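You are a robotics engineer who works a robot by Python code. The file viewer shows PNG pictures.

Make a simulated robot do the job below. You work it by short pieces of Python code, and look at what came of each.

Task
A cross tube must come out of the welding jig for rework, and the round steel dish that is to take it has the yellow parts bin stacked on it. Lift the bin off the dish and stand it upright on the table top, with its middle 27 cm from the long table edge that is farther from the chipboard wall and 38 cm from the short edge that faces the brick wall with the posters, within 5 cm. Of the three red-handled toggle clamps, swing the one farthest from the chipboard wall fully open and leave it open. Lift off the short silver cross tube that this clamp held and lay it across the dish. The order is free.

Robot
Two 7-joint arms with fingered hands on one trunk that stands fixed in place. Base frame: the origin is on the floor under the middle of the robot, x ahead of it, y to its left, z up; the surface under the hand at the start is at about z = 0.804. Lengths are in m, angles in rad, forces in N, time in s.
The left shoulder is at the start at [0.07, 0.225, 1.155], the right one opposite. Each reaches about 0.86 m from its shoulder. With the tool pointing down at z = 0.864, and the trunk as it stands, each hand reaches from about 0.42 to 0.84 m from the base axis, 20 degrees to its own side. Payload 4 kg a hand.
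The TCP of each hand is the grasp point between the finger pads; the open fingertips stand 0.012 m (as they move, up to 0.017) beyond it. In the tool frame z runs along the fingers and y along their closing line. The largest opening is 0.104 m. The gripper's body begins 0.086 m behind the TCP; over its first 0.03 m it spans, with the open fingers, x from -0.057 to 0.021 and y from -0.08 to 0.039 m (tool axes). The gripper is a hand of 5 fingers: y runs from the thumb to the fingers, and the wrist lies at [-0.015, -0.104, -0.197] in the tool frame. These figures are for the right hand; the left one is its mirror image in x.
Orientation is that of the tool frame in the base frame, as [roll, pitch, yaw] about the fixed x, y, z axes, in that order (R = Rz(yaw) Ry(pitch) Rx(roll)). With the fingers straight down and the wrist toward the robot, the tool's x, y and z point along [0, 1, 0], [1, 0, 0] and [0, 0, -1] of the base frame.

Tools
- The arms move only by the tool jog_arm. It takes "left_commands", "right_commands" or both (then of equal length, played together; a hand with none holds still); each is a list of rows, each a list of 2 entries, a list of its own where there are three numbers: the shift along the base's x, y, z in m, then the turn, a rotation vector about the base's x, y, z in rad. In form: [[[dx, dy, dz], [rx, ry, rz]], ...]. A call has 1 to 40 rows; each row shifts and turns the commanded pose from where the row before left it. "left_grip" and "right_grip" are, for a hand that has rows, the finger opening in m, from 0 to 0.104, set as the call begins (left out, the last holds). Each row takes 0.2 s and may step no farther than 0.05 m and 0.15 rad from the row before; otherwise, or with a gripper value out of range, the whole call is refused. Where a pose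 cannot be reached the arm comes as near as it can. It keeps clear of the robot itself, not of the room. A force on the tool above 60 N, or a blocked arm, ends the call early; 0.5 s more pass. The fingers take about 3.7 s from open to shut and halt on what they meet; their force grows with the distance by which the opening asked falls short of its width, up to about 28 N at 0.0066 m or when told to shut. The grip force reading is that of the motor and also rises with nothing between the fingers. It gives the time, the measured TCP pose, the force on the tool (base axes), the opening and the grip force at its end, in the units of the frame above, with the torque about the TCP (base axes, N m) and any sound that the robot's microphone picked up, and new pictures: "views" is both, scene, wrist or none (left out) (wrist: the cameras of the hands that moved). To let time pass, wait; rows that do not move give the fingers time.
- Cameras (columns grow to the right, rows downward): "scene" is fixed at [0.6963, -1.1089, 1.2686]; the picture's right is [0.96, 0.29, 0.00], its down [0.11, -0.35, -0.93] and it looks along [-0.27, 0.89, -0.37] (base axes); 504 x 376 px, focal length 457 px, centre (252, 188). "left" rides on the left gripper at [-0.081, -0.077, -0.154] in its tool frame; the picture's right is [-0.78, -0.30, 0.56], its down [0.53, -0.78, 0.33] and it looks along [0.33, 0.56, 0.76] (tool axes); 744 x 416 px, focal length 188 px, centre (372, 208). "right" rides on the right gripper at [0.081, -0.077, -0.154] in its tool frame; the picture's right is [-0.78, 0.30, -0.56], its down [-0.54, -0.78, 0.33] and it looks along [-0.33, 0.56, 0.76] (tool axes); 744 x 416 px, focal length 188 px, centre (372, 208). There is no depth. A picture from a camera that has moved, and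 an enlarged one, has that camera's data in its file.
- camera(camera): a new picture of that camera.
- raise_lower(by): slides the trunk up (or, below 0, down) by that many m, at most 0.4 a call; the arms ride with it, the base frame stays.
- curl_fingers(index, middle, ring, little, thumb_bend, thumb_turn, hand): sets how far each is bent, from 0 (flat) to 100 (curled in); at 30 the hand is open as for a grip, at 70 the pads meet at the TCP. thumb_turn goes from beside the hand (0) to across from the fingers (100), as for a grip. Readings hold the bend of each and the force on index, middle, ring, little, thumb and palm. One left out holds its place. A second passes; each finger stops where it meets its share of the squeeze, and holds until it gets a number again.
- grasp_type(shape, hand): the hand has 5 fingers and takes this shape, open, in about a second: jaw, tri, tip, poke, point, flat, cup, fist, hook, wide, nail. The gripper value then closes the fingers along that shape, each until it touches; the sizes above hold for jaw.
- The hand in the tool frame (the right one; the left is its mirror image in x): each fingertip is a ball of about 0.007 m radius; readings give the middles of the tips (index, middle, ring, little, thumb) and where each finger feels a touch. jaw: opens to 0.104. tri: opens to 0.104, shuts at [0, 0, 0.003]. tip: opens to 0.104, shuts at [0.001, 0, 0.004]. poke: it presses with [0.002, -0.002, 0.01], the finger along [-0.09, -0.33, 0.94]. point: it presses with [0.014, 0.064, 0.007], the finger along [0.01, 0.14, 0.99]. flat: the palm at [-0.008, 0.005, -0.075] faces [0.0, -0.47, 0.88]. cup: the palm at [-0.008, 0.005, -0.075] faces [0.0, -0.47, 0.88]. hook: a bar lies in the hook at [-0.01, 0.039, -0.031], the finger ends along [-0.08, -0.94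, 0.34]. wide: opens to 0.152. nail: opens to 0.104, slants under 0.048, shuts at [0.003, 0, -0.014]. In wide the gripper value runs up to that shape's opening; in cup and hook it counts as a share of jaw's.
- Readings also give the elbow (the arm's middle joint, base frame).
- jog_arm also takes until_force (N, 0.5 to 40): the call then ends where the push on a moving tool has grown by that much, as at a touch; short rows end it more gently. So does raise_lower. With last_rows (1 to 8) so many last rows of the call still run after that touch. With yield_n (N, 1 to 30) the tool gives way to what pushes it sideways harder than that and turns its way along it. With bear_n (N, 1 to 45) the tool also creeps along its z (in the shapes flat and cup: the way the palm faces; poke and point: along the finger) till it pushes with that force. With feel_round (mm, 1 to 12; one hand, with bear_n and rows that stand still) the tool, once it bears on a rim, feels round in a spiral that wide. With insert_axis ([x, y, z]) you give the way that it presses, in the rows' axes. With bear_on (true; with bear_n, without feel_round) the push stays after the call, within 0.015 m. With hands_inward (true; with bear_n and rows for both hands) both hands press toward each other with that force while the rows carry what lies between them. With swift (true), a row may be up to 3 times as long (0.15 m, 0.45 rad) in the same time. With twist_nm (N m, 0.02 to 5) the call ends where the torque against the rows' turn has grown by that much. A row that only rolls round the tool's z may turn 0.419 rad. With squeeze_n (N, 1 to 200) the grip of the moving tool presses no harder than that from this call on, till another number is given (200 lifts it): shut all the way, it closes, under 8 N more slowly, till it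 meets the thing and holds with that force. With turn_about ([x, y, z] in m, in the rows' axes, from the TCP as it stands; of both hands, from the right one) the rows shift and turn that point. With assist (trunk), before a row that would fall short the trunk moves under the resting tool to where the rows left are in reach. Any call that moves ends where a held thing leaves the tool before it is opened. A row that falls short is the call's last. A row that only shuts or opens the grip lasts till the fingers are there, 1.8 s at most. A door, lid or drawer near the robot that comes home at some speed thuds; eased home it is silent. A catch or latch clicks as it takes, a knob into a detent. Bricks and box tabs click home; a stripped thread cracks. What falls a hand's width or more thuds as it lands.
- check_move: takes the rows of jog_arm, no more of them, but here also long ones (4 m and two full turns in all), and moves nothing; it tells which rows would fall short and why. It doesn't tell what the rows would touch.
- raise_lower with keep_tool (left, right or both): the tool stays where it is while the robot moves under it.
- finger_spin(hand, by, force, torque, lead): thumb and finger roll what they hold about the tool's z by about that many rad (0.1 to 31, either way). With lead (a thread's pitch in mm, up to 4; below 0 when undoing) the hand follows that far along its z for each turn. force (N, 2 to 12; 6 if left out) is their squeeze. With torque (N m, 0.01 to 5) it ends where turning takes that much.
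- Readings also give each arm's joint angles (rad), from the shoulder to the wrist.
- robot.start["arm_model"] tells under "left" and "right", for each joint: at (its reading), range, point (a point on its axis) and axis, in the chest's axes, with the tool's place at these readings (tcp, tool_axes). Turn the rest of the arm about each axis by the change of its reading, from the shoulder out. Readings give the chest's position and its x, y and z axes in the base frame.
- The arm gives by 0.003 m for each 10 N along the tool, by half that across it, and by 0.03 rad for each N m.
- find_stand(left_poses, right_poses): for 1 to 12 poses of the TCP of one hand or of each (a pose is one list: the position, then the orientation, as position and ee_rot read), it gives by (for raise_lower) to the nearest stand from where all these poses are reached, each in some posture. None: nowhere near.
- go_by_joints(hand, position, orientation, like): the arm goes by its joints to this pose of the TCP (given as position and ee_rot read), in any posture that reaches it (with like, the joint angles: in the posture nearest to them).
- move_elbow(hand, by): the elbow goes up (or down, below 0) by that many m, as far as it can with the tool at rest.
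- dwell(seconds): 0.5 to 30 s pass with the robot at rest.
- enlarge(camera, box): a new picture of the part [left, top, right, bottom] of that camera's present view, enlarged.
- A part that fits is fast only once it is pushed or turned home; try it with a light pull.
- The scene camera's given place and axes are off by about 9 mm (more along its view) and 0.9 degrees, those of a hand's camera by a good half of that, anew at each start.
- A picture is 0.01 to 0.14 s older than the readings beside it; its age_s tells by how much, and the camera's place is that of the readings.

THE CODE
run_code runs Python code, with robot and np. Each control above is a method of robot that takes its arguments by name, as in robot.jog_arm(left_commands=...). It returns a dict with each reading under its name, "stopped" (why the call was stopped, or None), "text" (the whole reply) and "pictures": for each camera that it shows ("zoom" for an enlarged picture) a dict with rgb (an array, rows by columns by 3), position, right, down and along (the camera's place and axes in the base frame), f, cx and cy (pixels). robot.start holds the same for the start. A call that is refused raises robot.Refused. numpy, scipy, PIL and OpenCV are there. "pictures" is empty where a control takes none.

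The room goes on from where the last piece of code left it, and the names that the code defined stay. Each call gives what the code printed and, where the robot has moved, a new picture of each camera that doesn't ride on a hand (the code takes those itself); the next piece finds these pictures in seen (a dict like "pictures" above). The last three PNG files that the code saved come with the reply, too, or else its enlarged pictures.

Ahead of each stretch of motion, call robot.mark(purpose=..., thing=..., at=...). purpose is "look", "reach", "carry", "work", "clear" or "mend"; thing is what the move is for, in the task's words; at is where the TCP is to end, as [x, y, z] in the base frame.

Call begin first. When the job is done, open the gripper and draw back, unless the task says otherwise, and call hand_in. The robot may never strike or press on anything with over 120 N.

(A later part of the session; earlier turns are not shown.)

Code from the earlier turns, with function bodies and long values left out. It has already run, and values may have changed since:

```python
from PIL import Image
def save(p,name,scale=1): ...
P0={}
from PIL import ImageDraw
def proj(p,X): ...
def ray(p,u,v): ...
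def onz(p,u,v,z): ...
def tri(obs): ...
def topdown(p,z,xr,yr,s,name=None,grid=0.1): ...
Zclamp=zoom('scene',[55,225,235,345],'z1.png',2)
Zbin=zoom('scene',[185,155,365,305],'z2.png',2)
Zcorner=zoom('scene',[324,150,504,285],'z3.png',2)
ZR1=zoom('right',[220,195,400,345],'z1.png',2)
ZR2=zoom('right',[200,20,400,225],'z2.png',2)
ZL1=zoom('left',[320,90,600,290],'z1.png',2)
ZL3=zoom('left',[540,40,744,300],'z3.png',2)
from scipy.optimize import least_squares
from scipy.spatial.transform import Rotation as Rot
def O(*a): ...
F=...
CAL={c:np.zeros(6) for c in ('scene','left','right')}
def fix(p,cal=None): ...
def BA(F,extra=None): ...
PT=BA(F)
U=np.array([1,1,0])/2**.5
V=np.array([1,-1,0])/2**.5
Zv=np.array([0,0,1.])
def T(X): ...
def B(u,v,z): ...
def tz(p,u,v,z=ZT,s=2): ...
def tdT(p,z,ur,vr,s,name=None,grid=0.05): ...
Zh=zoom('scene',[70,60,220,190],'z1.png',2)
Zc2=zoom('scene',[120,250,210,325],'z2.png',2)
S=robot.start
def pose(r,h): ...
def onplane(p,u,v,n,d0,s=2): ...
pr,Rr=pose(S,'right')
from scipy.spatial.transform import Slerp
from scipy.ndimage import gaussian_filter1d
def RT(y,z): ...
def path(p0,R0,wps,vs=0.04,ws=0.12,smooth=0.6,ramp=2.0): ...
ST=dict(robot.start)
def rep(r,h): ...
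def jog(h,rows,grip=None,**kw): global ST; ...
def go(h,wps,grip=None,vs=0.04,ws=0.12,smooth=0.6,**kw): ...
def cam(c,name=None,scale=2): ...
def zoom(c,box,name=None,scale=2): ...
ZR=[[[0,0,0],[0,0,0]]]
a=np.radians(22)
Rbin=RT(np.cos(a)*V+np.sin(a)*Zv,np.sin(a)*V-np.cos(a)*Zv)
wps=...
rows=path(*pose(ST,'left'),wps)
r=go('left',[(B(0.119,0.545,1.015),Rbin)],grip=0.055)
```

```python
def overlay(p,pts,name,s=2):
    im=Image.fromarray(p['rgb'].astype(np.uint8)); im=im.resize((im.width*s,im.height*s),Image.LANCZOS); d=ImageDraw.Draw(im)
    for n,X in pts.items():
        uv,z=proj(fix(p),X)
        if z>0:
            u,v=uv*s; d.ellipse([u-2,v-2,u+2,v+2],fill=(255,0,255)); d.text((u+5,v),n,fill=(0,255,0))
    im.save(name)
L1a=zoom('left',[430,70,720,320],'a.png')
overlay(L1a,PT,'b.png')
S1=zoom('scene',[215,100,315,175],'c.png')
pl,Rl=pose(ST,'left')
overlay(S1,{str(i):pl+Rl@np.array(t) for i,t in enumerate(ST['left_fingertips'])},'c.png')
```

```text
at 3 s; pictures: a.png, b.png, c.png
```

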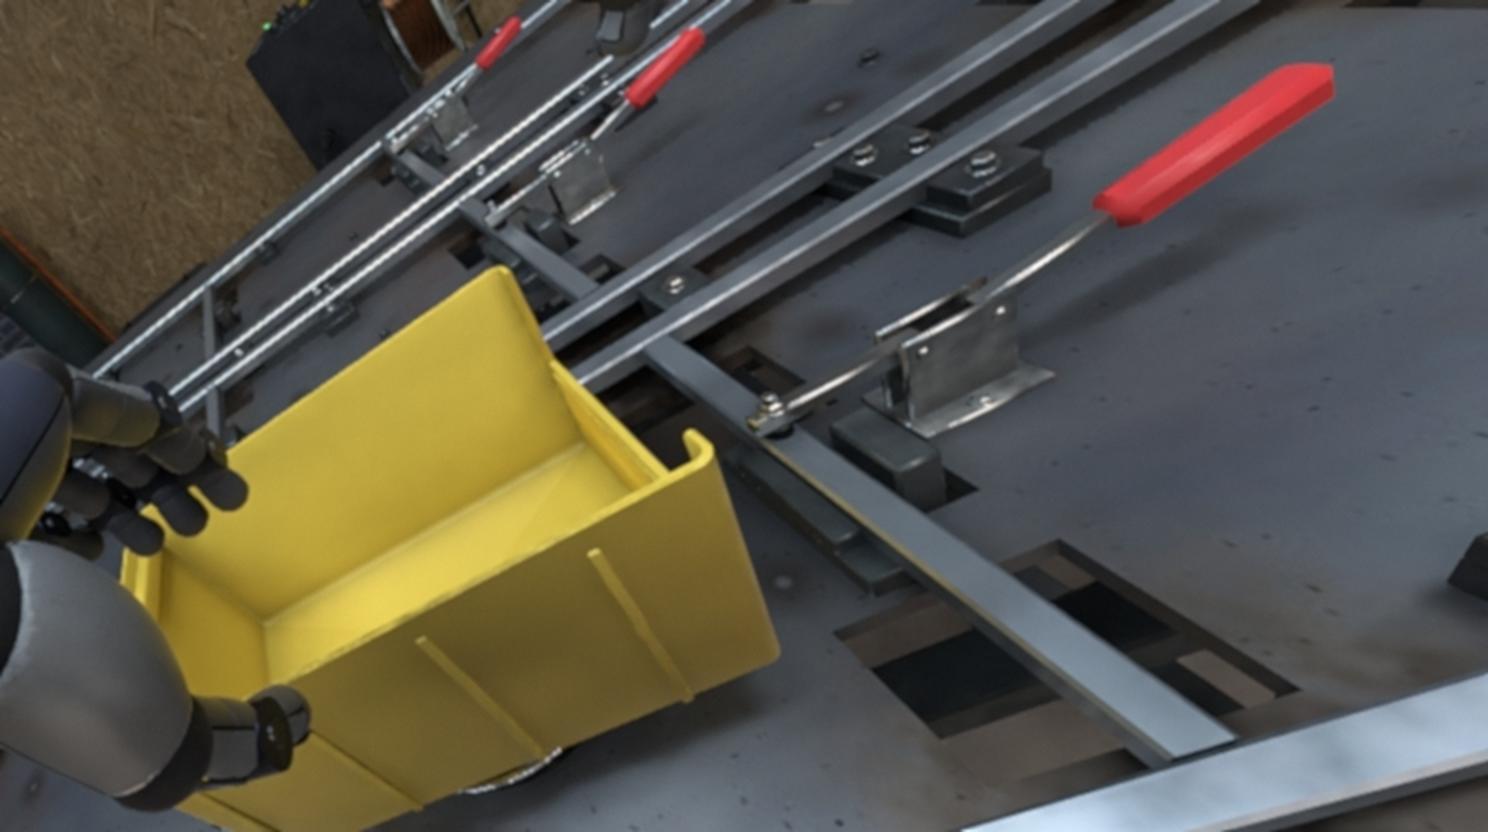

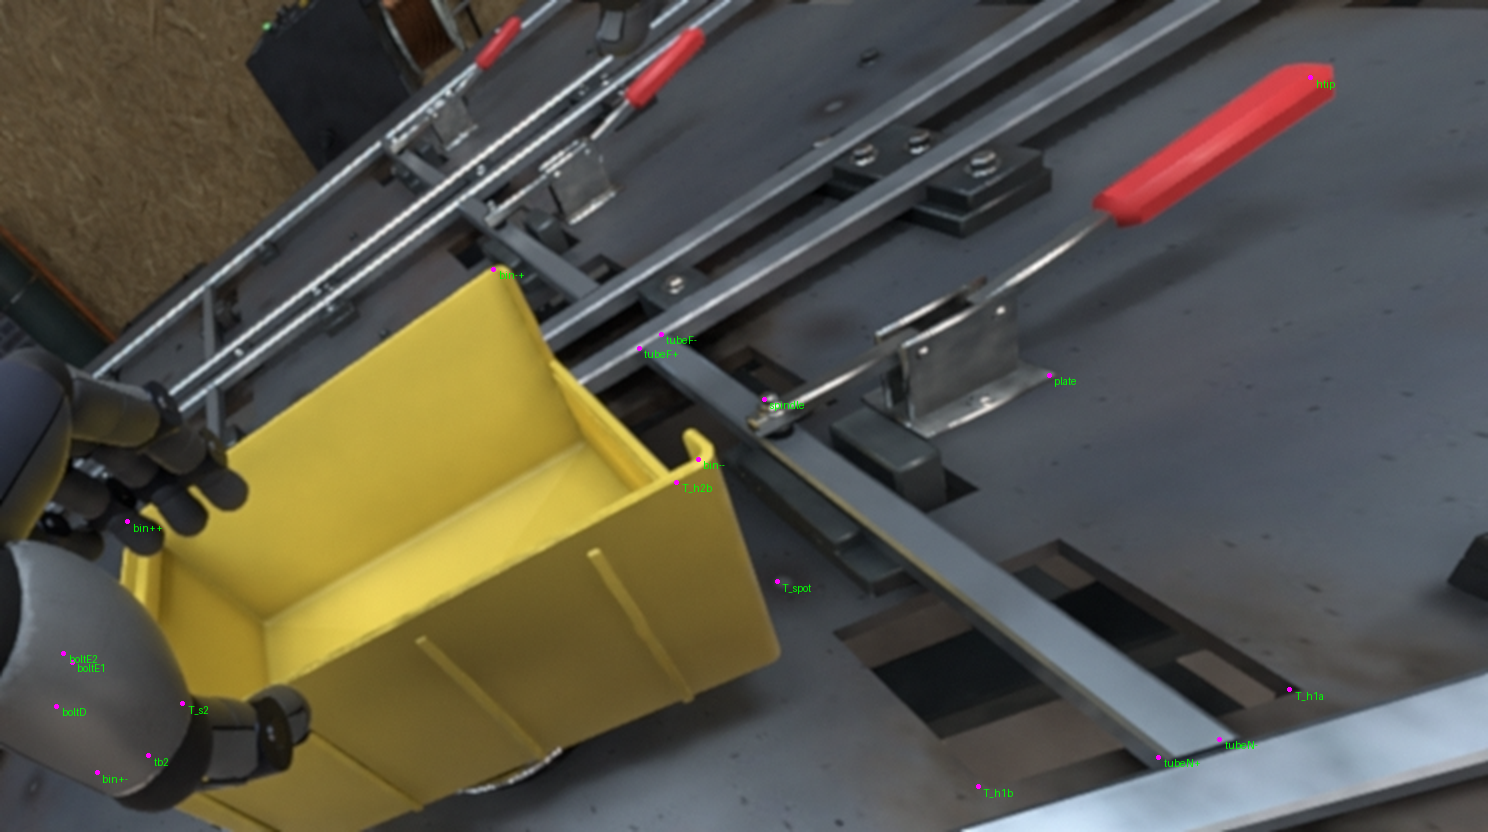

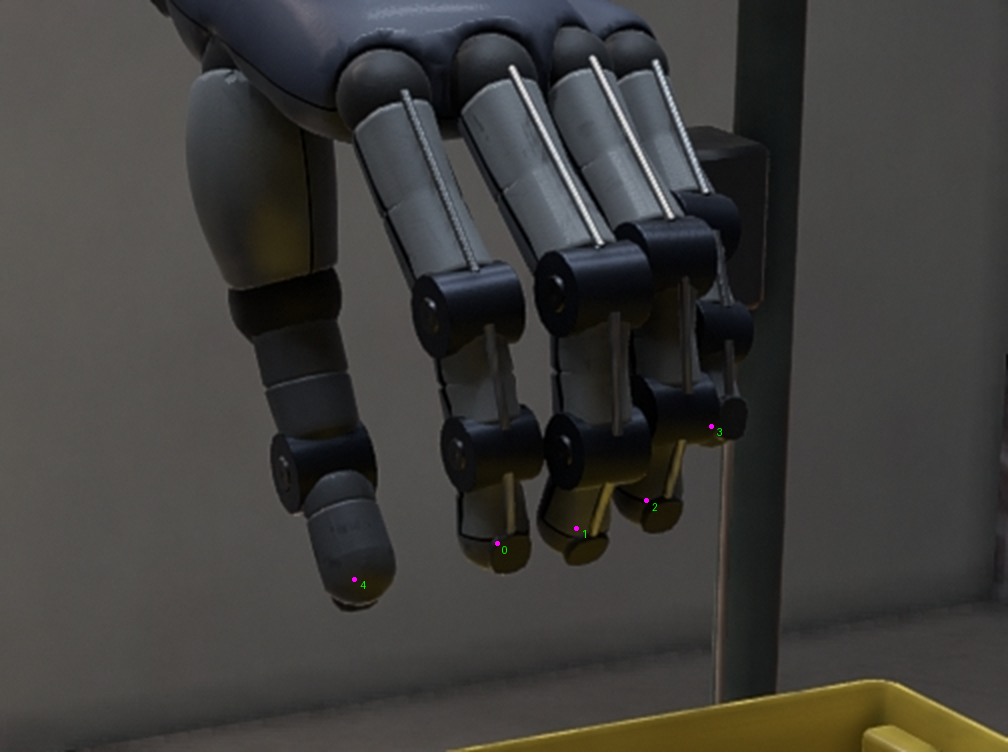

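```python
for n,(u,v) in {'T_h1a':(1300,690),'T_spot':(783,581),'plate':(1055,375),'spindle':(770,399),'tubeN+':(1170,757),'tubeN-':(1232,740),'tubeF+':(646,349),'tubeF-':(668,336),'bin-+':(499,268),'bin--':(705,459)}.items(): F[n]+=O(L1a,u,v)
F['T_h1c']=O(ZR1,566,208,L1a,833,632); F['T_h1d']=O(ZR1,627,431,L1a,1060,538)
F['piv']=O(ZR1,899,465,L1a,1001,311); F['piv2']=O(ZR1,873,386,L1a,923,351)
KN=[(S1,353,567,pl+Rl@np.array(ST['left_fingertips'][4])),(S1,494,535,pl+Rl@np.array(ST['left_fingertips'][0])),(S1,573,520,pl+Rl@np.array(ST['left_fingertips'][1])),
    (Zh,345,581,pr+Rr@np.array(S['right_fingertips'][4])),(Zh,694,649,pr+Rr@np.array(S['right_fingertips'][2]))]
def extra(X,cal):
    r=[]
    for p,u,v,K in KN: r+=list((proj(fix(p,cal),K)[0]-[u/2,v/2])/2)
    return r
PT=BA(F,extra); print(CAL)
for n in PT: print(n,T(PT[n]),max(np.abs(proj(fix(p),PT[n])[0]-[u,v]).max() for p,u,v in F[n]).round(1))
ZT=PT['T_spot'][2]
print('corner',tz(Zcorner,588,125,ZT),tz(ZL1,195,362,ZT),tz(Zclamp,420,91,ZT),tz(P0['left'],870,645,ZT))
print('left block',tz(Zcorner,675,421,ZT),tz(Zcorner,596,385,ZT),tz(ZL1,445,409,ZT),tz(ZL1,462,355,ZT), 'right block',tz(ZL1,950,526,ZT))
```

```text
{'scene': array([ 0.0059,  0.004 , -0.0022,  0.0148, -0.0011, -0.0118]), 'left': array([ 0.0008, -0.0028,  0.002 ,  0.001 ,  0.002 , -0.0054]), 'right': array([-0.0013,  0.0036, -0.0044, -0.0008, -0.0016,  0.0021])}
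boltA [-0.1685  0.5071  0.8344] 0.2
tubeN- [-0.075   0.4923  0.8345] 0.7
tubeN+ [-0.062   0.4925  0.8343] 1.0
tubeF- [-0.0745  0.7479  0.8333] 0.8
tubeF+ [-0.0609  0.7477  0.8331] 0.9
T_h1a [-0.1084  0.5061  0.805 ] 0.4
T_h1b [-0.029   0.5058  0.8049] 0.3
T_h2b [-0.0286  0.6708  0.8048] 0.2
plate [-0.1623  0.6309  0.8071] 0.5
spindle [-0.0682  0.646   0.8604] 0.7
htip [-0.2525  0.6476  0.872 ] 0.9
T_spot [-0.0293  0.5977  0.8051] 0.5
bin+- [0.2258 0.545  0.971 ] 1.4
bin++ [0.2271 0.6904 0.9713] 0.9
bin-+ [-0.0042  0.6917  0.9703] 0.2
bin-- [-0.0038  0.5463  0.9698] 0.7
boltC [0.161  0.5057 0.8345] 0.2
tube1+ [0.2769 0.4905 0.8352] 0.5
tube1- [0.263  0.4908 0.8338] 0.6
boltD [0.4507 0.7321 0.8375] 0.4
boltE1 [0.4443 0.7743 0.8345] 0.9
boltE2 [0.4592 0.7912 0.835 ] 0.5
tb1 [0.4087 0.5729 0.8105] 0.4
tb2 [0.363  0.6651 0.8107] 0.0
T_s1 [0.3954 0.5892 0.8049] 0.1
T_s2 [0.3354 0.698  0.8049] 0.2
fcorner [0.6148 0.4731 0.8368] 0.4
boltF [0.5084 0.504  0.8364] 0.2
boltG [0.509  0.4571 0.8388] 0.3
T_h1c [-0.029   0.5701  0.805 ] 0.6
T_h1d [-0.1084  0.5704  0.805 ] 0.3
piv [-0.1505  0.6392  0.8499] 0.1
piv2 [-0.1226  0.6391  0.8498] 0.2
corner [0.8487 0.3423 0.8051] [0.8478 0.6099 0.8051] [-0.0936  0.3497  0.8051] [0.3617 0.3491 0.8051]
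left block [0.5737 0.6373 0.8051] [0.5726 0.5961 0.8051] [0.5697 0.5973 0.8051] [0.5718 0.637  0.8051] right block [0.2909 0.575  0.8051]
at 3 s; pictures: none, as the robot has not moved
```

```python
robot.mark(purpose='reach',thing='yellow parts bin',at=B(0.119,0.5455,0.919).tolist())
r=go('left',[(B(0.119,0.5455,0.919),Rbin)],grip=0.03,vs=0.03)
r=jog('left',ZR,grip=0.0)
print(r['text'][:900])
zoom('scene',[185,135,365,305],'a.png'); zoom('left',[270,120,560,340],'b.png');
```

```text
t 4.3 stopped None uvz [0.1182 0.544  0.9188] F [-0.1, 0.1, 0.1] M [0.02, 0.01, 0.0] w 0.029 g 0.1 ff [0.1, 0.0, 0.1, 0.0, 0.1, 0.0]
t 6.2 stopped None uvz [0.1208 0.5445 0.9188] F [-0.5, 1.6, 0.8] M [0.2, 0.24, -0.05] w 0.0017 g 28.3 ff [15.6, 6.7, 2.6, 0.0, 25.0, 0.1]
   left_touch [[-0.0077, 0.0022, 0.001], [0.0111, 0.001, 0.0018], [0.0272, 0.0015, -0.0023], None, [-0.0015, -0.0009, 0.0034]]
time: 6.2
left_position: [0.4705, -0.2996, 0.9188]
left_ee_rot: [2.765, -0.003, 0.783]
left_wrist_force: [-0.5, 1.6, 0.8]
left_mean force: [0.34, -0.39, 0.58]
left_torque: [0.2, 0.24, -0.05]
left_width: 0.0017
left_grasp_force: 28.3
left_shape: jaw
left_bend: [71.0, 71.0, 71.0, 66.0, 69.0, 100.0]
left_finger forces: [15.6, 6.7, 2.6, 0.0, 25.0, 0.1]
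left_fingertips: [[-0.0083, 0.0068, 0.0027], [0.0108, 0.0048, 0.0041], [0.0269, 0.0059, -0.0004], [0.042, 0.0152, -0.0115], [-0.0011, -0.0058, 0.0018]]
left_touch: [[-0.0077, 0.0022, 0.001], [0.0111, 0.001, 0.0018], [0.0272, 0.0015, -0.0023], -, [-0.0015, -0.0009, 0.0034]]
left_joint angles: [1.328, -0.199, -1.627, 1.489, 0.408, -1.005, 1.208]
left_elbow: [0.3822, 0.1401, 1.0773]
right_position: [0.3542, -0.5027, 1.046]
right_ee_rot: [3.141, -0.002, 1.573]
right_wrist_force: [-0.6, -0.3, 0.2]
right_mean force: [-0.12, -0.03, -0.12]
right_torqu
at 6 s; pictures: scene, a.png, b.png
```

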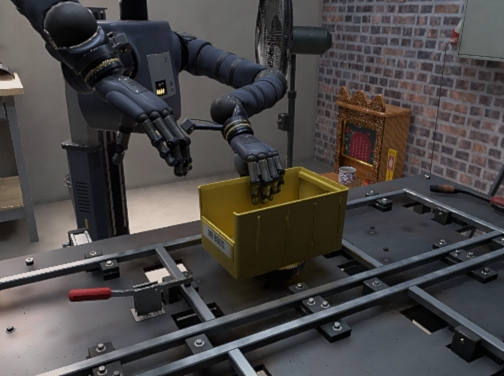

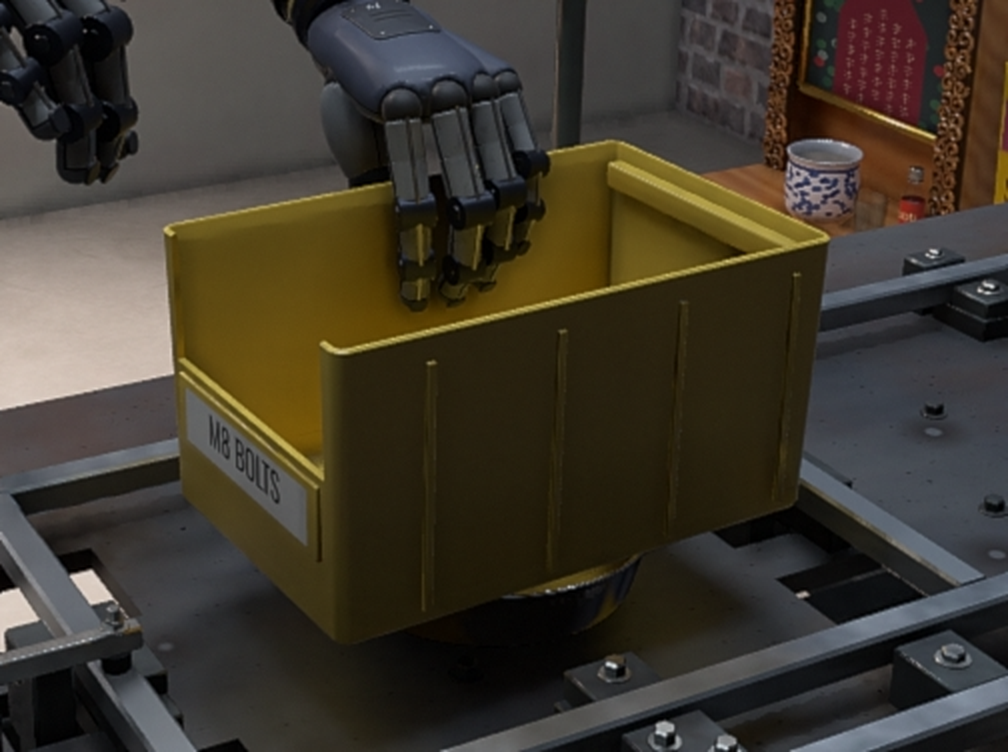

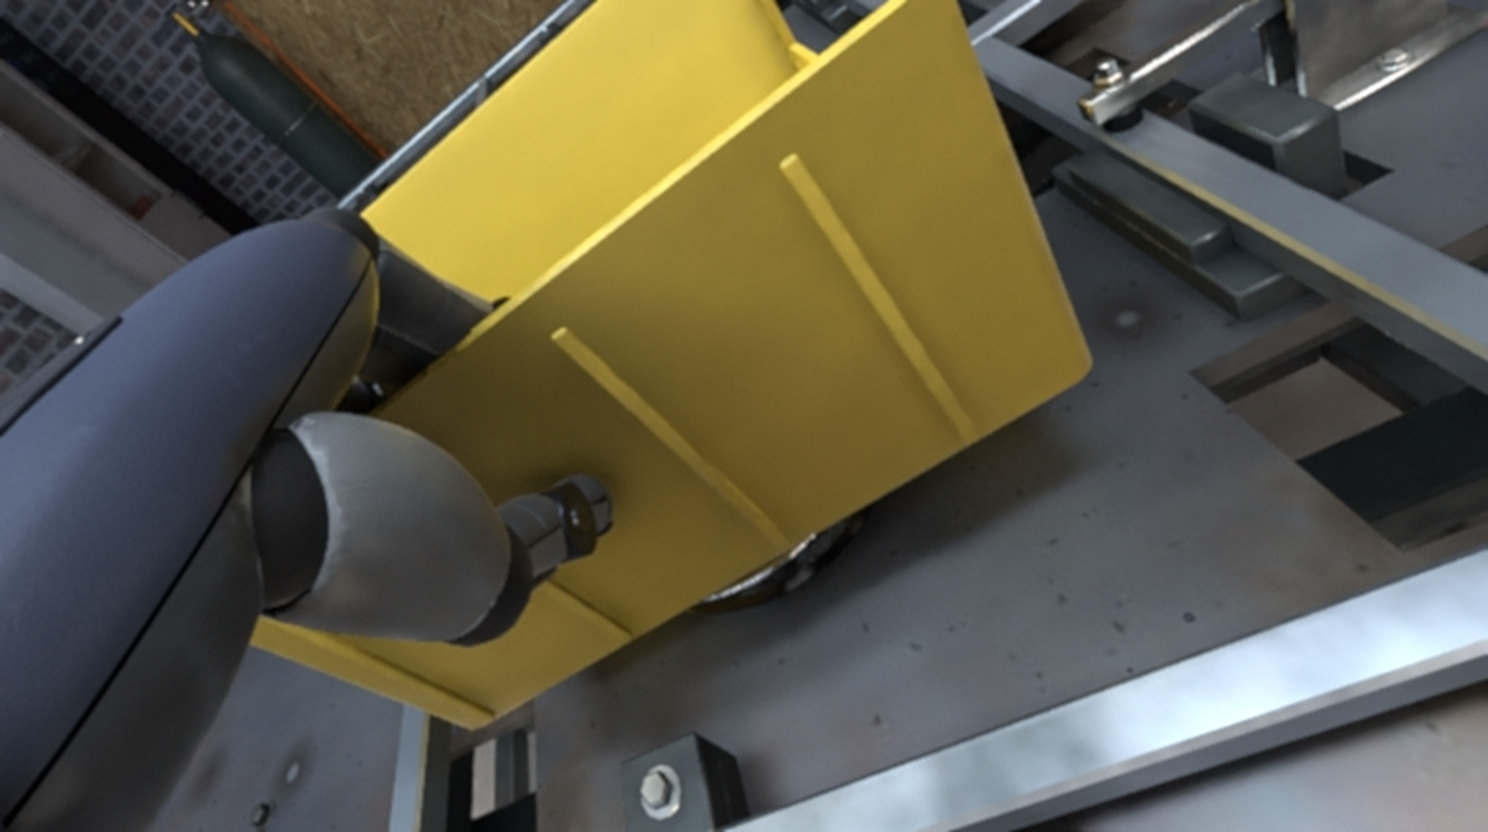

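```python
robot.mark(purpose='carry',thing='yellow parts bin',at=B(0.45,0.546,0.875).tolist())
p,R=pose(ST,'left')
r=go('left',[(p+[0,0,0.05],R)],vs=0.02)
S2=zoom('scene',[185,125,375,305],'a.png'); R2=zoom('right',[200,0,430,235],'b.png');
```

```text
t 7.7 stopped None uvz [0.1184 0.5453 0.9691] F [-0.7, -0.1, -3.5] M [0.13, 0.23, 0.03] w 0.0009 g 28.1 ff [15.2, 6.6, 0.4, 0.1, 21.5, 0.1]
   left_touch [[-0.0026, 0.0044, 0.0012], [0.0103, -0.0003, 0.0018], [0.025, -0.0032, -0.0024], None, [0.0, -0.0008, 0.0025]]
at 8 s; pictures: scene, a.png, b.png
```

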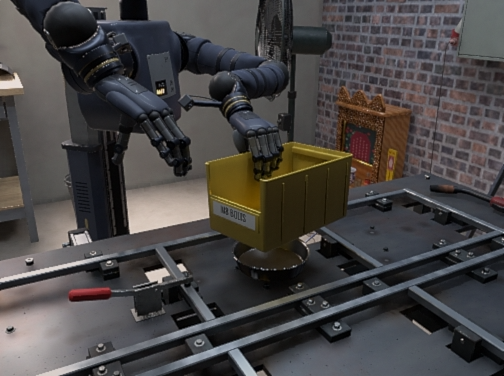

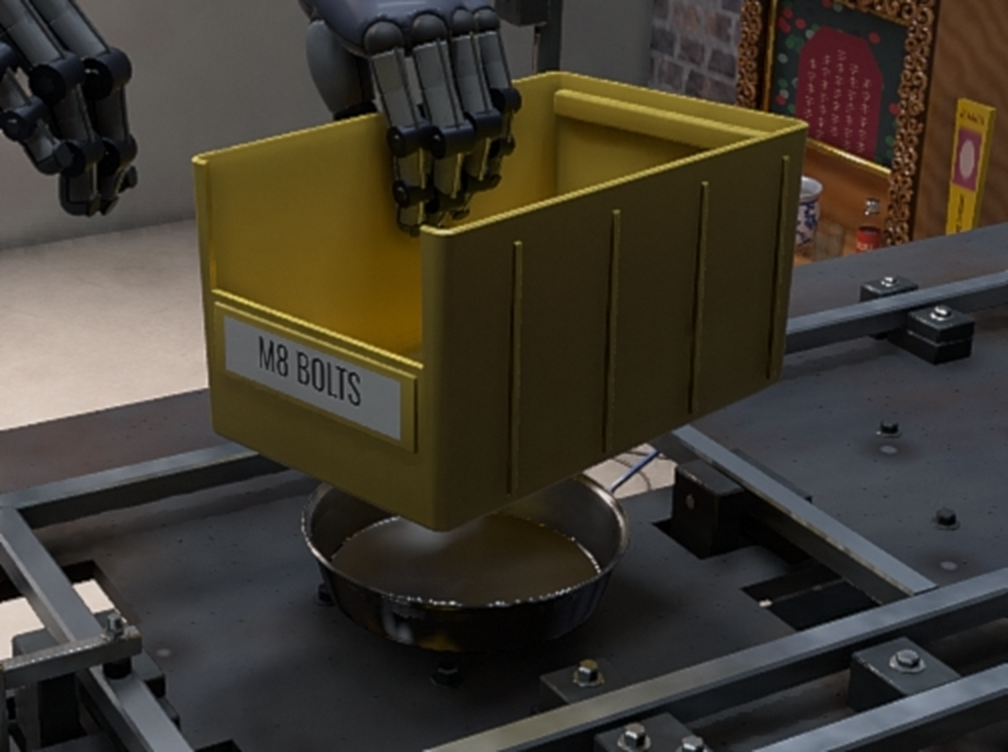

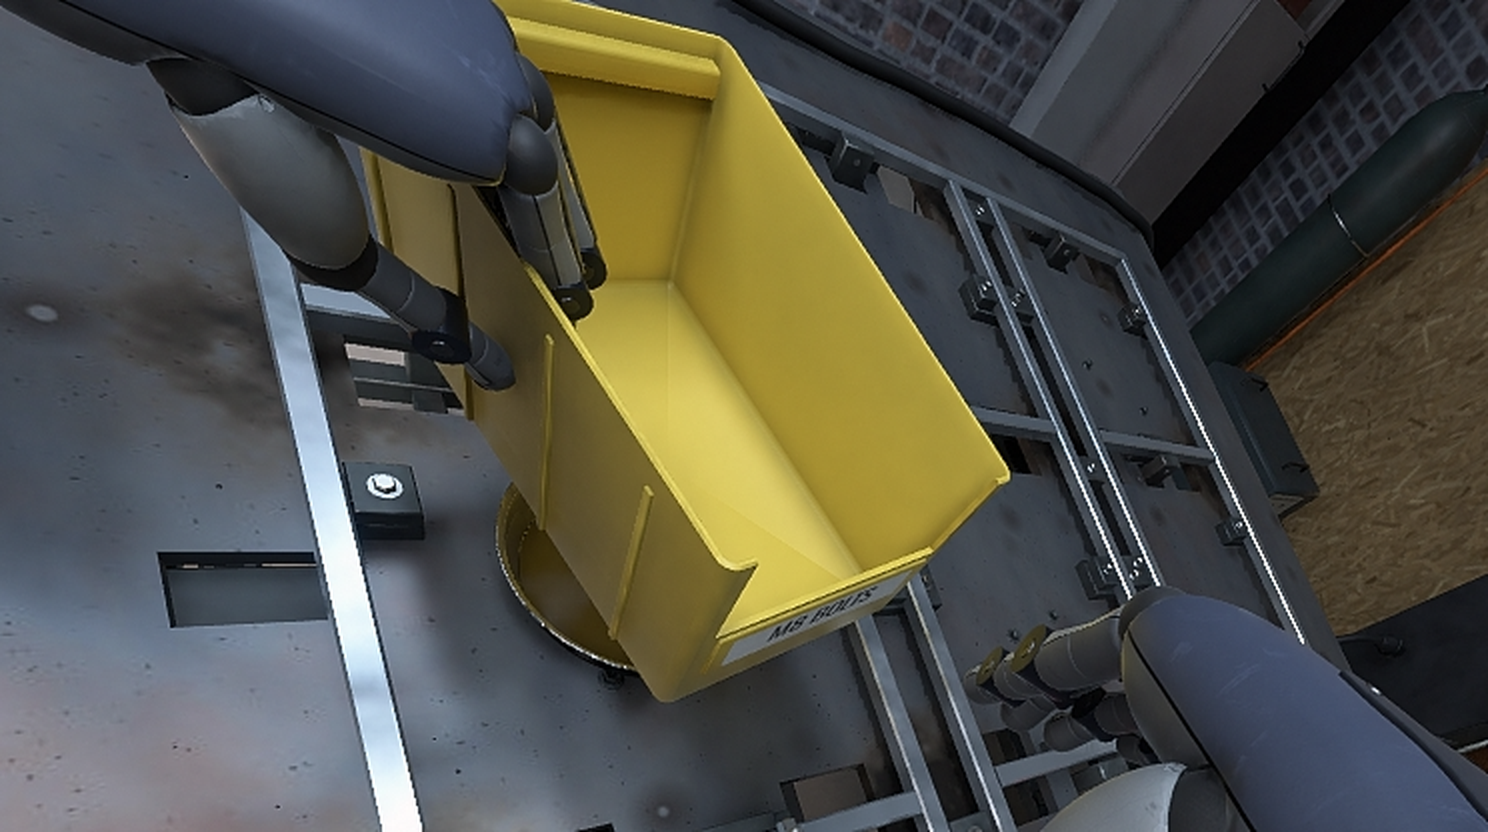

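```python
bc=np.mean([PT[k] for k in ('bin+-','bin++','bin-+','bin--')],0)
BM={k:PT[k]-bc for k in ('bin+-','bin++','bin-+','bin--')}
def binpose(obs,x0):
    def res(x):
        R=Rot.from_rotvec(x[3:]).as_matrix()
        return np.concatenate([proj(fix(p),x[:3]+R@BM[k])[0]-[u/2,v/2] for k,p,u,v in obs])
    s=least_squares(res,np.r_[x0,0,0,0]); print('res',s.fun.round(1))
    print('top centre',T(s.x[:3]),'rot deg (u,v,z)',np.degrees(T(s.x[3:])))
    return s.x[:3],Rot.from_rotvec(s.x[3:]).as_matrix()
pb,Rb=binpose([('bin+-',S2,553,73),('bin++',S2,806,127),('bin-+',S2,440,232),('bin--',S2,196,158),('bin++',R2,725,41),('bin-+',R2,1009,477),('bin--',R2,728,568)],bc+[0,0,.05])
p,R=pose(ST,'left')
tgt=B(0.441,0.619,0.805+0.121)
Rg=Rb.T@R; pg=tgt+Rb.T@(p-pb)
print(T(bc),T(pg))
rows=path(p,R,[(pg+[0,0,0.095],Rg),(pg,Rg)])
print(robot.check_move(left_commands=rows)['text'])
rim=[(304,530),(330,573),(400,598),(480,606),(560,593),(612,563),(628,525),(610,495),(583,476),(320,486)]
rimR=[(497,530),(505,575),(540,622),(590,657),(625,670),(507,490)]
def circ(x,obs):
    return [np.linalg.norm(tz(p,u,v,x[2])[:2]-x[:2])-x[3] for p,u,v in obs]
s=least_squares(circ,[.11,.62,.848,.075],args=([(S2,u,v) for u,v in rim]+[(R2,u,v) for u,v in rimR],)); print('dish',s.x,np.round(s.fun,4))
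```

```text
res [ 1.7  0.2 -0.4 -1.4  0.9  0.1 -1.3  0.  -1.   0.8  0.5  0.5 -0.1 -0.2]
top centre [0.13   0.6139 1.0234] rot deg (u,v,z) [-2.4253 -1.2969 15.8186]
[0.1112 0.6184 0.9706] [0.4501 0.5477 0.8746]
every row is in reach
left fingertips at the last pose, as now bent (base frame): [[0.707, -0.076, 0.873], [0.717, -0.067, 0.873], [0.729, -0.057, 0.876], [0.743, -0.051, 0.889], [0.701, -0.064, 0.871]]
dish [0.1103 0.6184 0.846  0.0744] [-0.0011  0.0023  0.0001 -0.0001 -0.0005 -0.0008  0.0003  0.0001  0.0001
  0.     -0.0002  0.0001 -0.0006 -0.0003 -0.0002  0.0009]
at 8 s; pictures: scene
```

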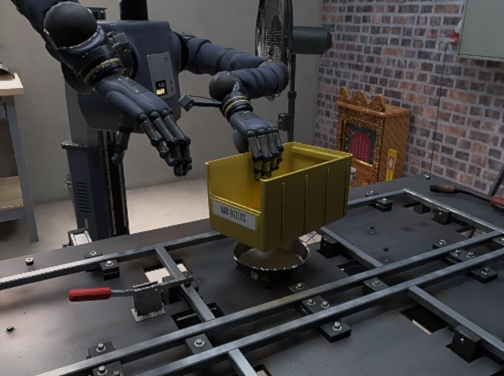

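```python
DISH=s.x.copy()
pg=pg+[0,0,0.004]
robot.mark(purpose='carry',thing='yellow parts bin',at=pg.tolist())
r=go('left',[(pg+[0,0,0.085]-0.02*U,Rg),(pg+[0,0,0.05],Rg)],vs=0.035)
S3=zoom('scene',[290,125,480,275],'a.png'); R3=zoom('right',[130,0,340,130],'b.png'); L3=cam('left','c.png')
```

```text
t 11.3 stopped None uvz [0.4512 0.5494 0.9272] F [0.4, -0.2, -4.4] M [0.18, 0.18, -0.01] w 0.0002 g 28.2 ff [14.4, 5.9, 3.3, 0.2, 23.9, 0.0]
   left_touch [[-0.0075, 0.0029, 0.0015], [0.0098, -0.0008, 0.0027], [0.0268, -0.0028, -0.0017], None, [-0.0002, -0.0032, 0.0037]]
at 11 s; pictures: scene, a.png, b.png, c.png
```

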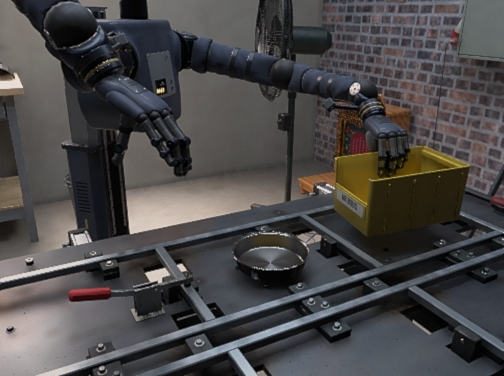

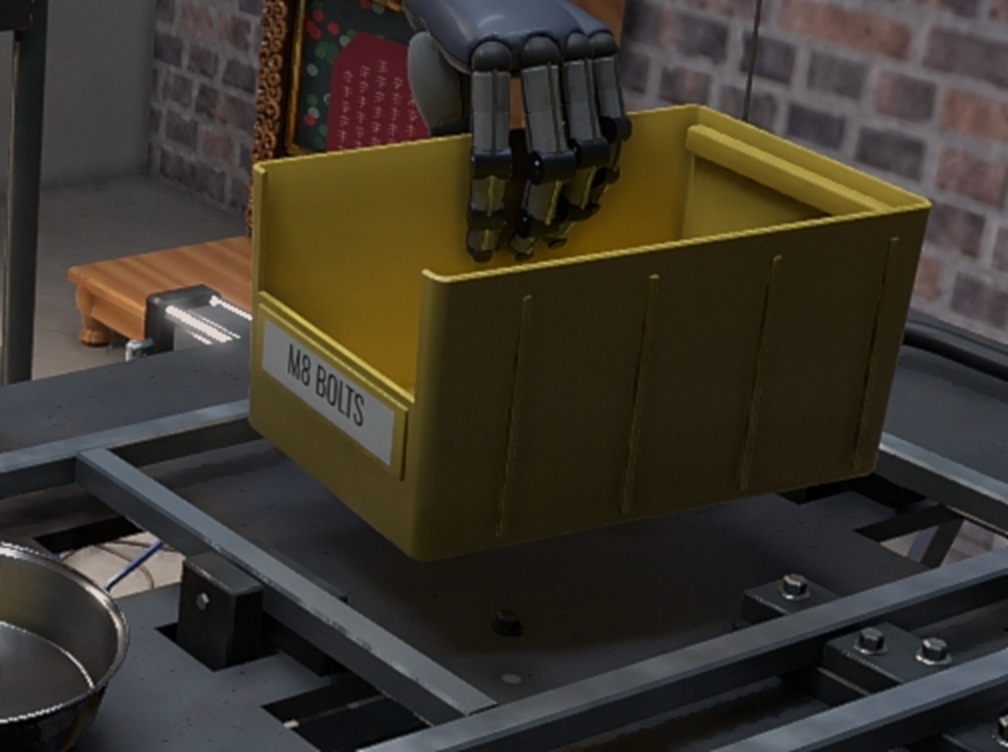

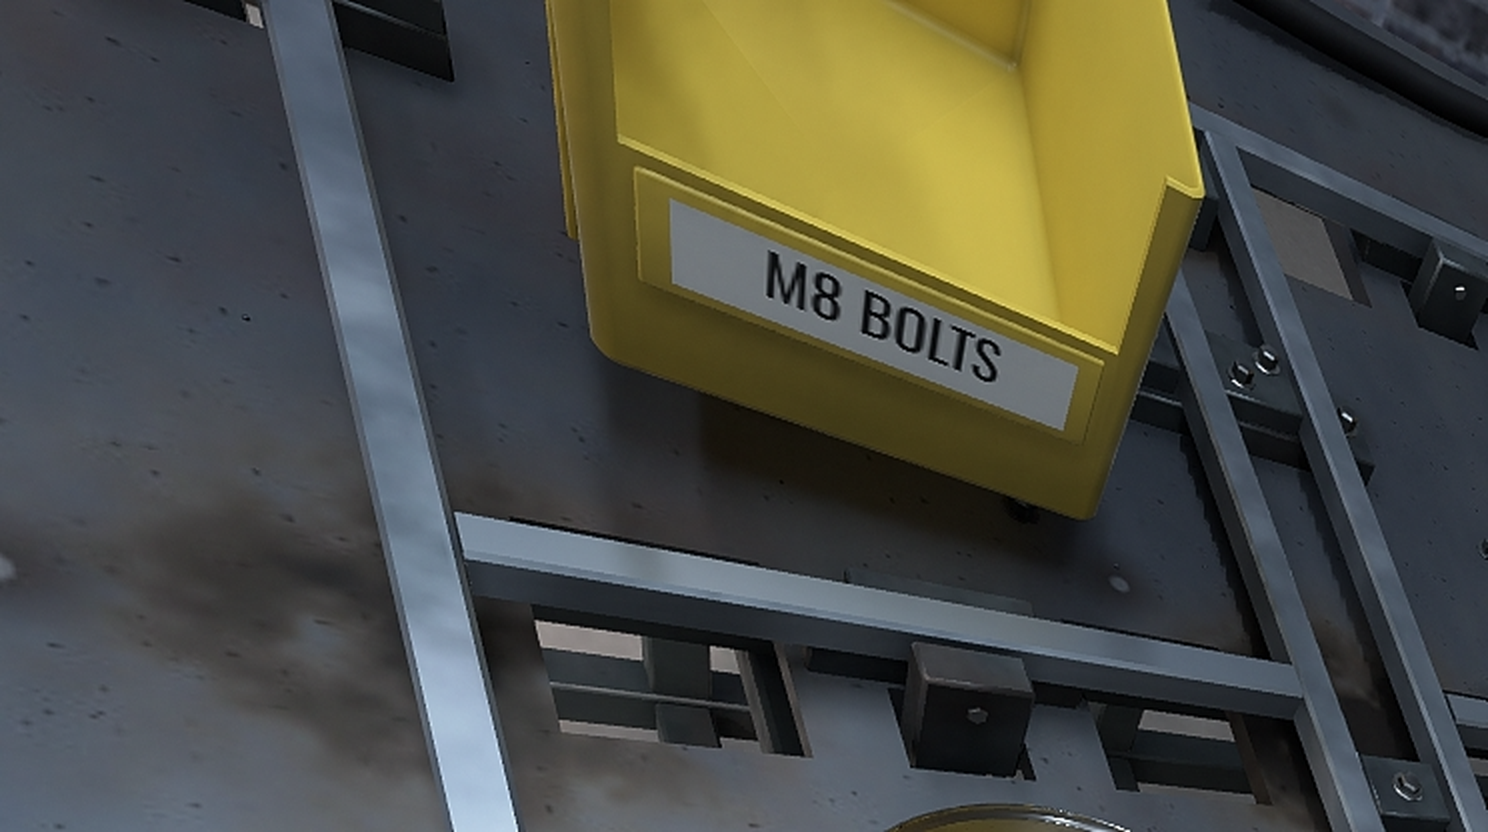

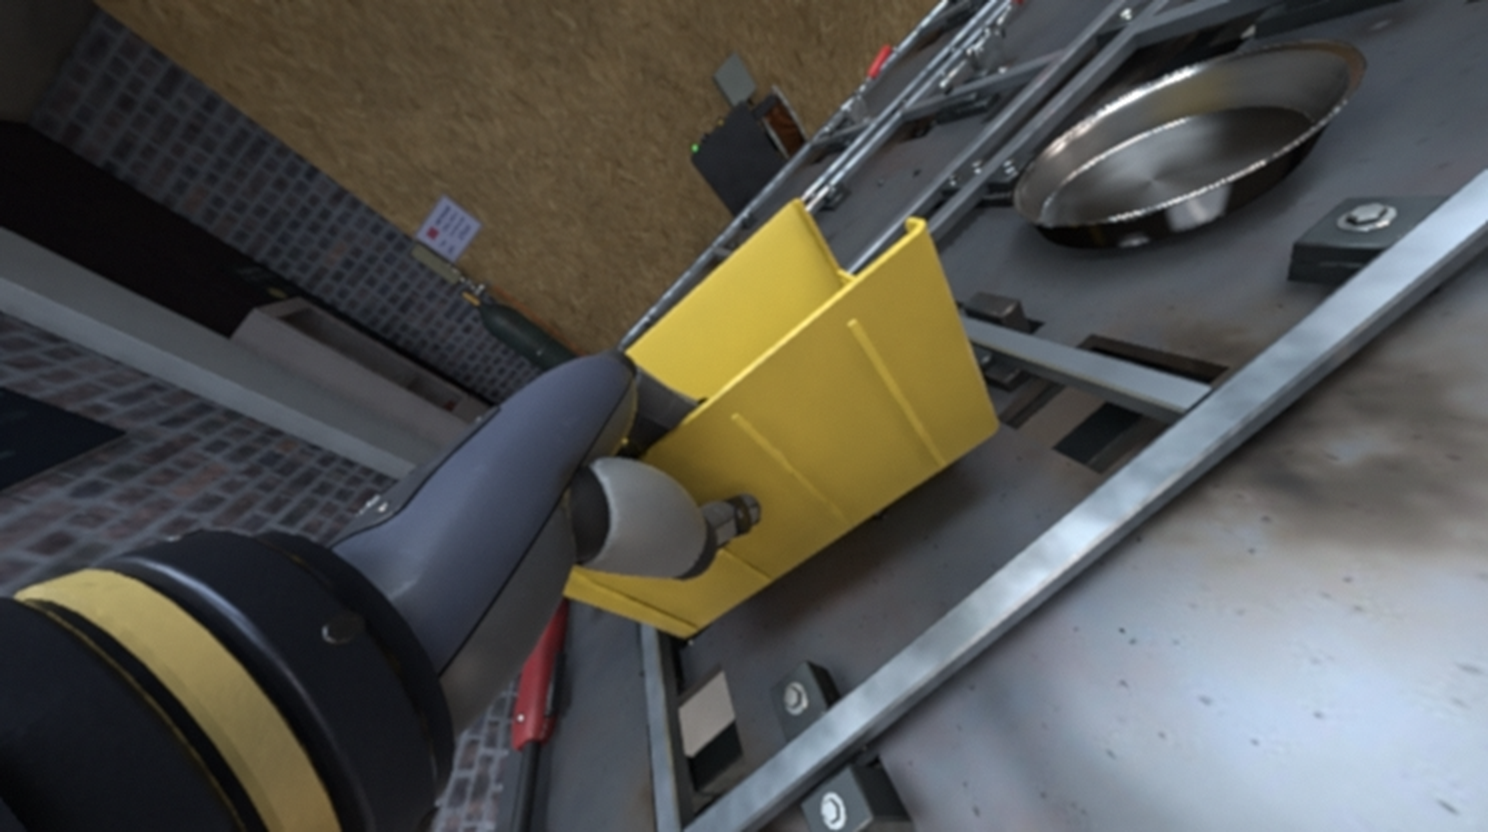

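```python
pb,Rb=binpose([('bin+-',S3,697,105),('bin++',S3,930,204),('bin-+',S3,441,280),('bin--',S3,256,166),('bin-+',R3,1199,194),('bin--',L3,922,225),('bin-+',L3,797,200)],tgt+[0,0,.05])
for k in BM: print(k,T(pb+Rb@(BM[k]-[0,0,.1246])))
```

```text
res [-0.4  1.1  1.5 -0.7  3.3 -1.1  1.7  0.  -2.9  1.8  1.2 -1.4  0.6 -2.8]
top centre [0.4276 0.6167 0.9771] rot deg (u,v,z) [ 0.6635  1.5263 -8.7037]
bin+- [0.5553 0.5604 0.8569]
bin++ [0.5347 0.7042 0.8552]
bin-+ [0.3059 0.6706 0.8483]
bin-- [0.3283 0.5269 0.8497]
at 11 s; pictures: none, as the robot has not moved
```

```python
p,R=pose(ST,'left')
Rg=Rot.from_rotvec(np.radians(6.5)*Zv-np.radians(1.0)*V).as_matrix()@R
robot.mark(purpose='carry',thing='yellow parts bin',at=B(0.450,0.547,0.88).tolist())
r=go('left',[(B(0.450,0.547,0.895),Rg)],vs=0.014)
r=jog('left',[[[0,0,-0.003],[0,0,0]]]*7,until_force=4.5)
S4=zoom('scene',[290,135,480,285],'a.png'); R4=zoom('right',[150,0,380,130],'b.png'); L4=cam('left','c.png')
```

```text
t 12.8 stopped None uvz [0.4496 0.547  0.8949] F [-0.1, 0.6, -3.0] M [0.18, 0.14, -0.01] w 0.0002 g 28.3 ff [15.1, 5.7, 4.4, 0.0, 25.0, 0.0]
   left_touch [[-0.0088, 0.004, 0.002], [0.01, -0.0012, 0.002], [0.0258, -0.0019, -0.0026], None, [0.0, -0.0022, 0.0032]]
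t 15.0 stopped stopped in row 7 (left hand): the force on the tool changed by as much as was asked; the commanded pose now lies on the row's line, as far along as the tool got uvz [0.4489 0.5449 0.878 ] F [-0.3, 0.5, -0.2] M [0.11, 0.24, 0.0] w 0.0008 g 28.1 ff [15.0, 6.1, 3.9, 0.0, 24.8, 0.0]
   left_touch [[-0.0067, 0.0046, 0.0019], [0.0092, -0.0002, 0.002], [0.0254, -0.0029, -0.002], None, [-0.0006, -0.0021, 0.0036]]
at 15 s; pictures: scene, a.png, b.png, c.png
```

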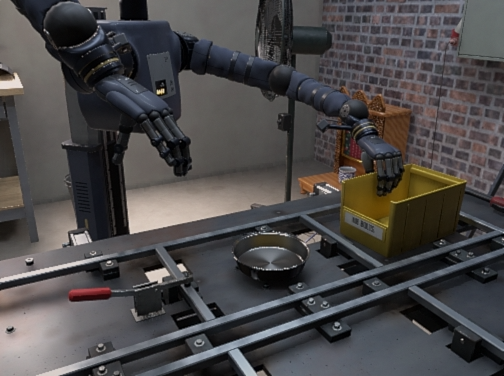

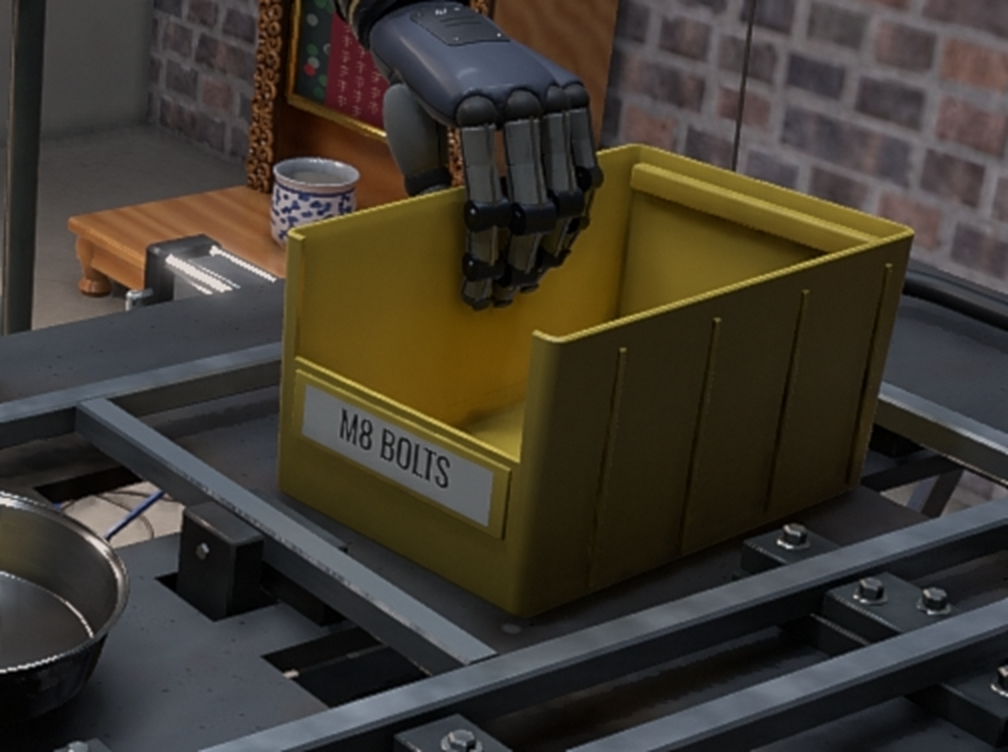

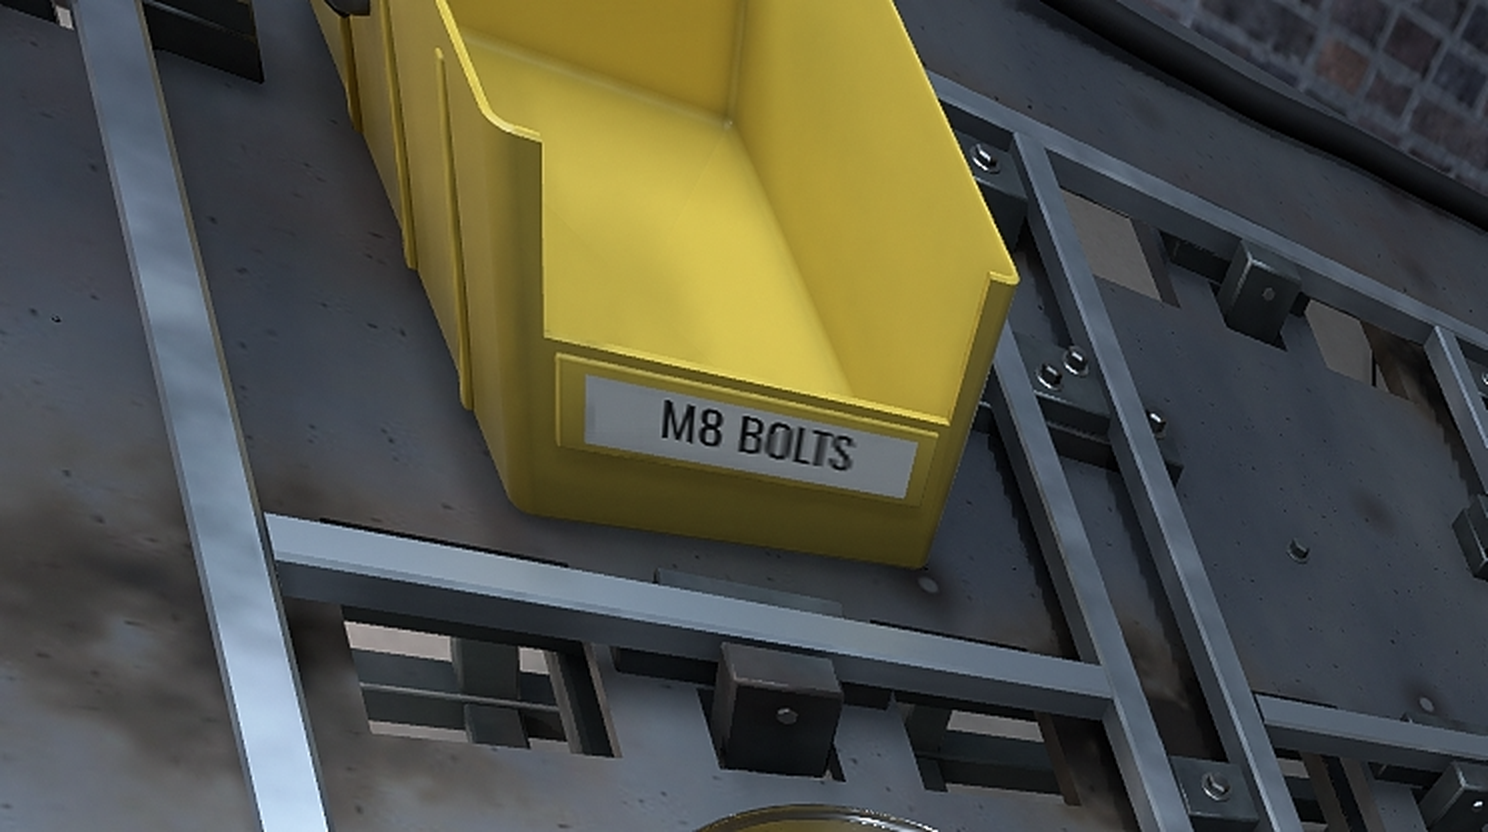

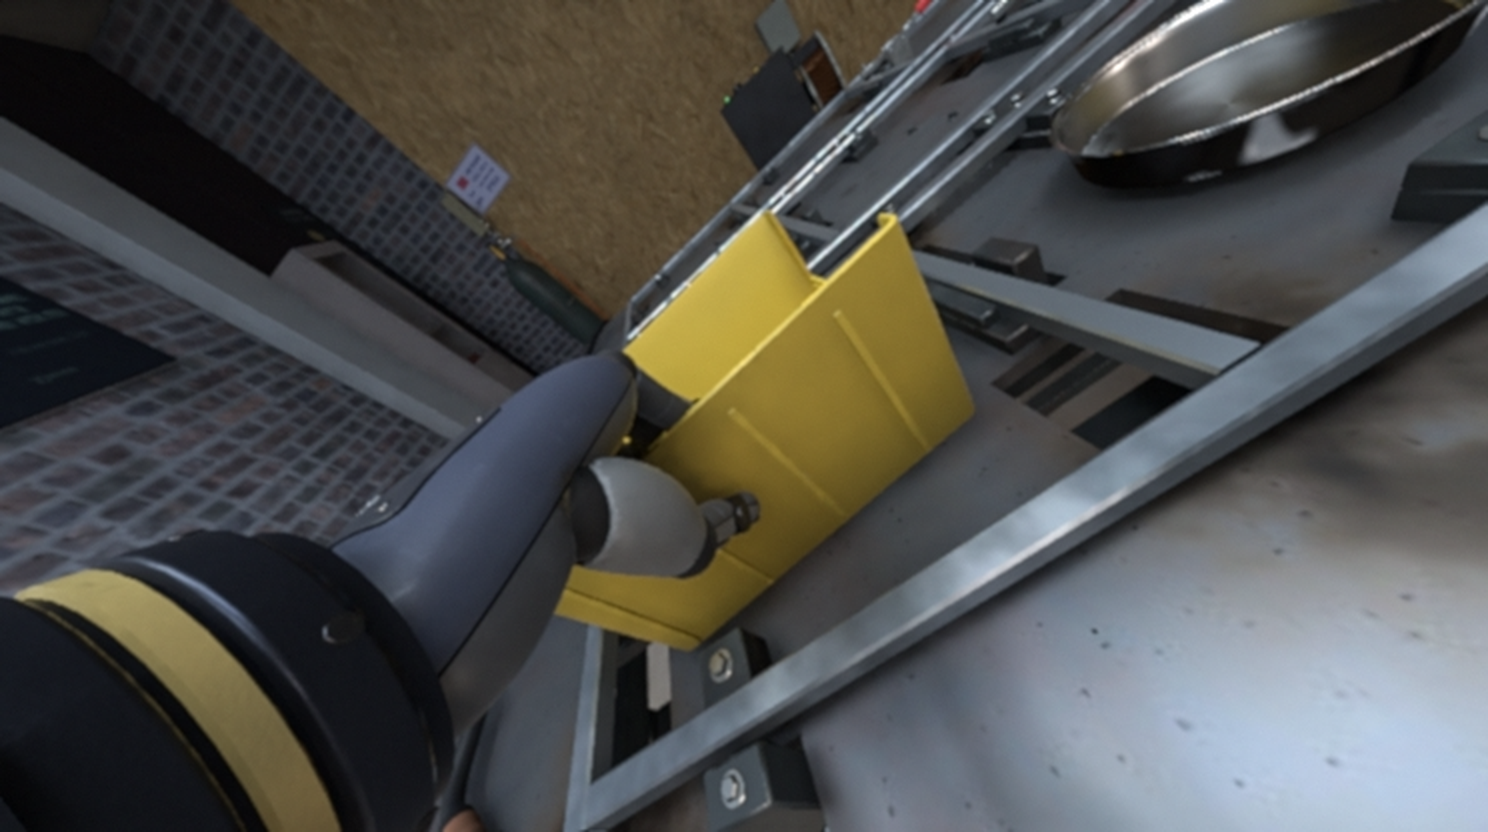

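```python
pb,Rb=binpose([('bin+-',S4,637,145),('bin++',S4,912,231),('bin-+',S4,555,340),('bin--',S4,290,232),('bin-+',R4,1016,279),('bin--',R4,497,121),('bin--',L4,893,218),('bin-+',L4,766,212)],tgt)
for k in BM: print(k,T(pb+Rb@(BM[k]-[0,0,.1246])))
```

```text
res [-0.7  0.4  0.1 -0.4  0.7 -0.4 -0.3 -0.   0.7  1.5 -1.1  0.1 -1.  -0.
 -1.2 -0.5]
top centre [0.4461 0.6156 0.93  ] rot deg (u,v,z) [-0.3685 -0.2614  5.2816]
bin+- [0.553  0.5328 0.8048]
bin++ [0.5677 0.6774 0.806 ]
bin-+ [0.3374 0.7001 0.8062]
bin-- [0.3244 0.5552 0.8047]
at 15 s; pictures: none, as the robot has not moved
```

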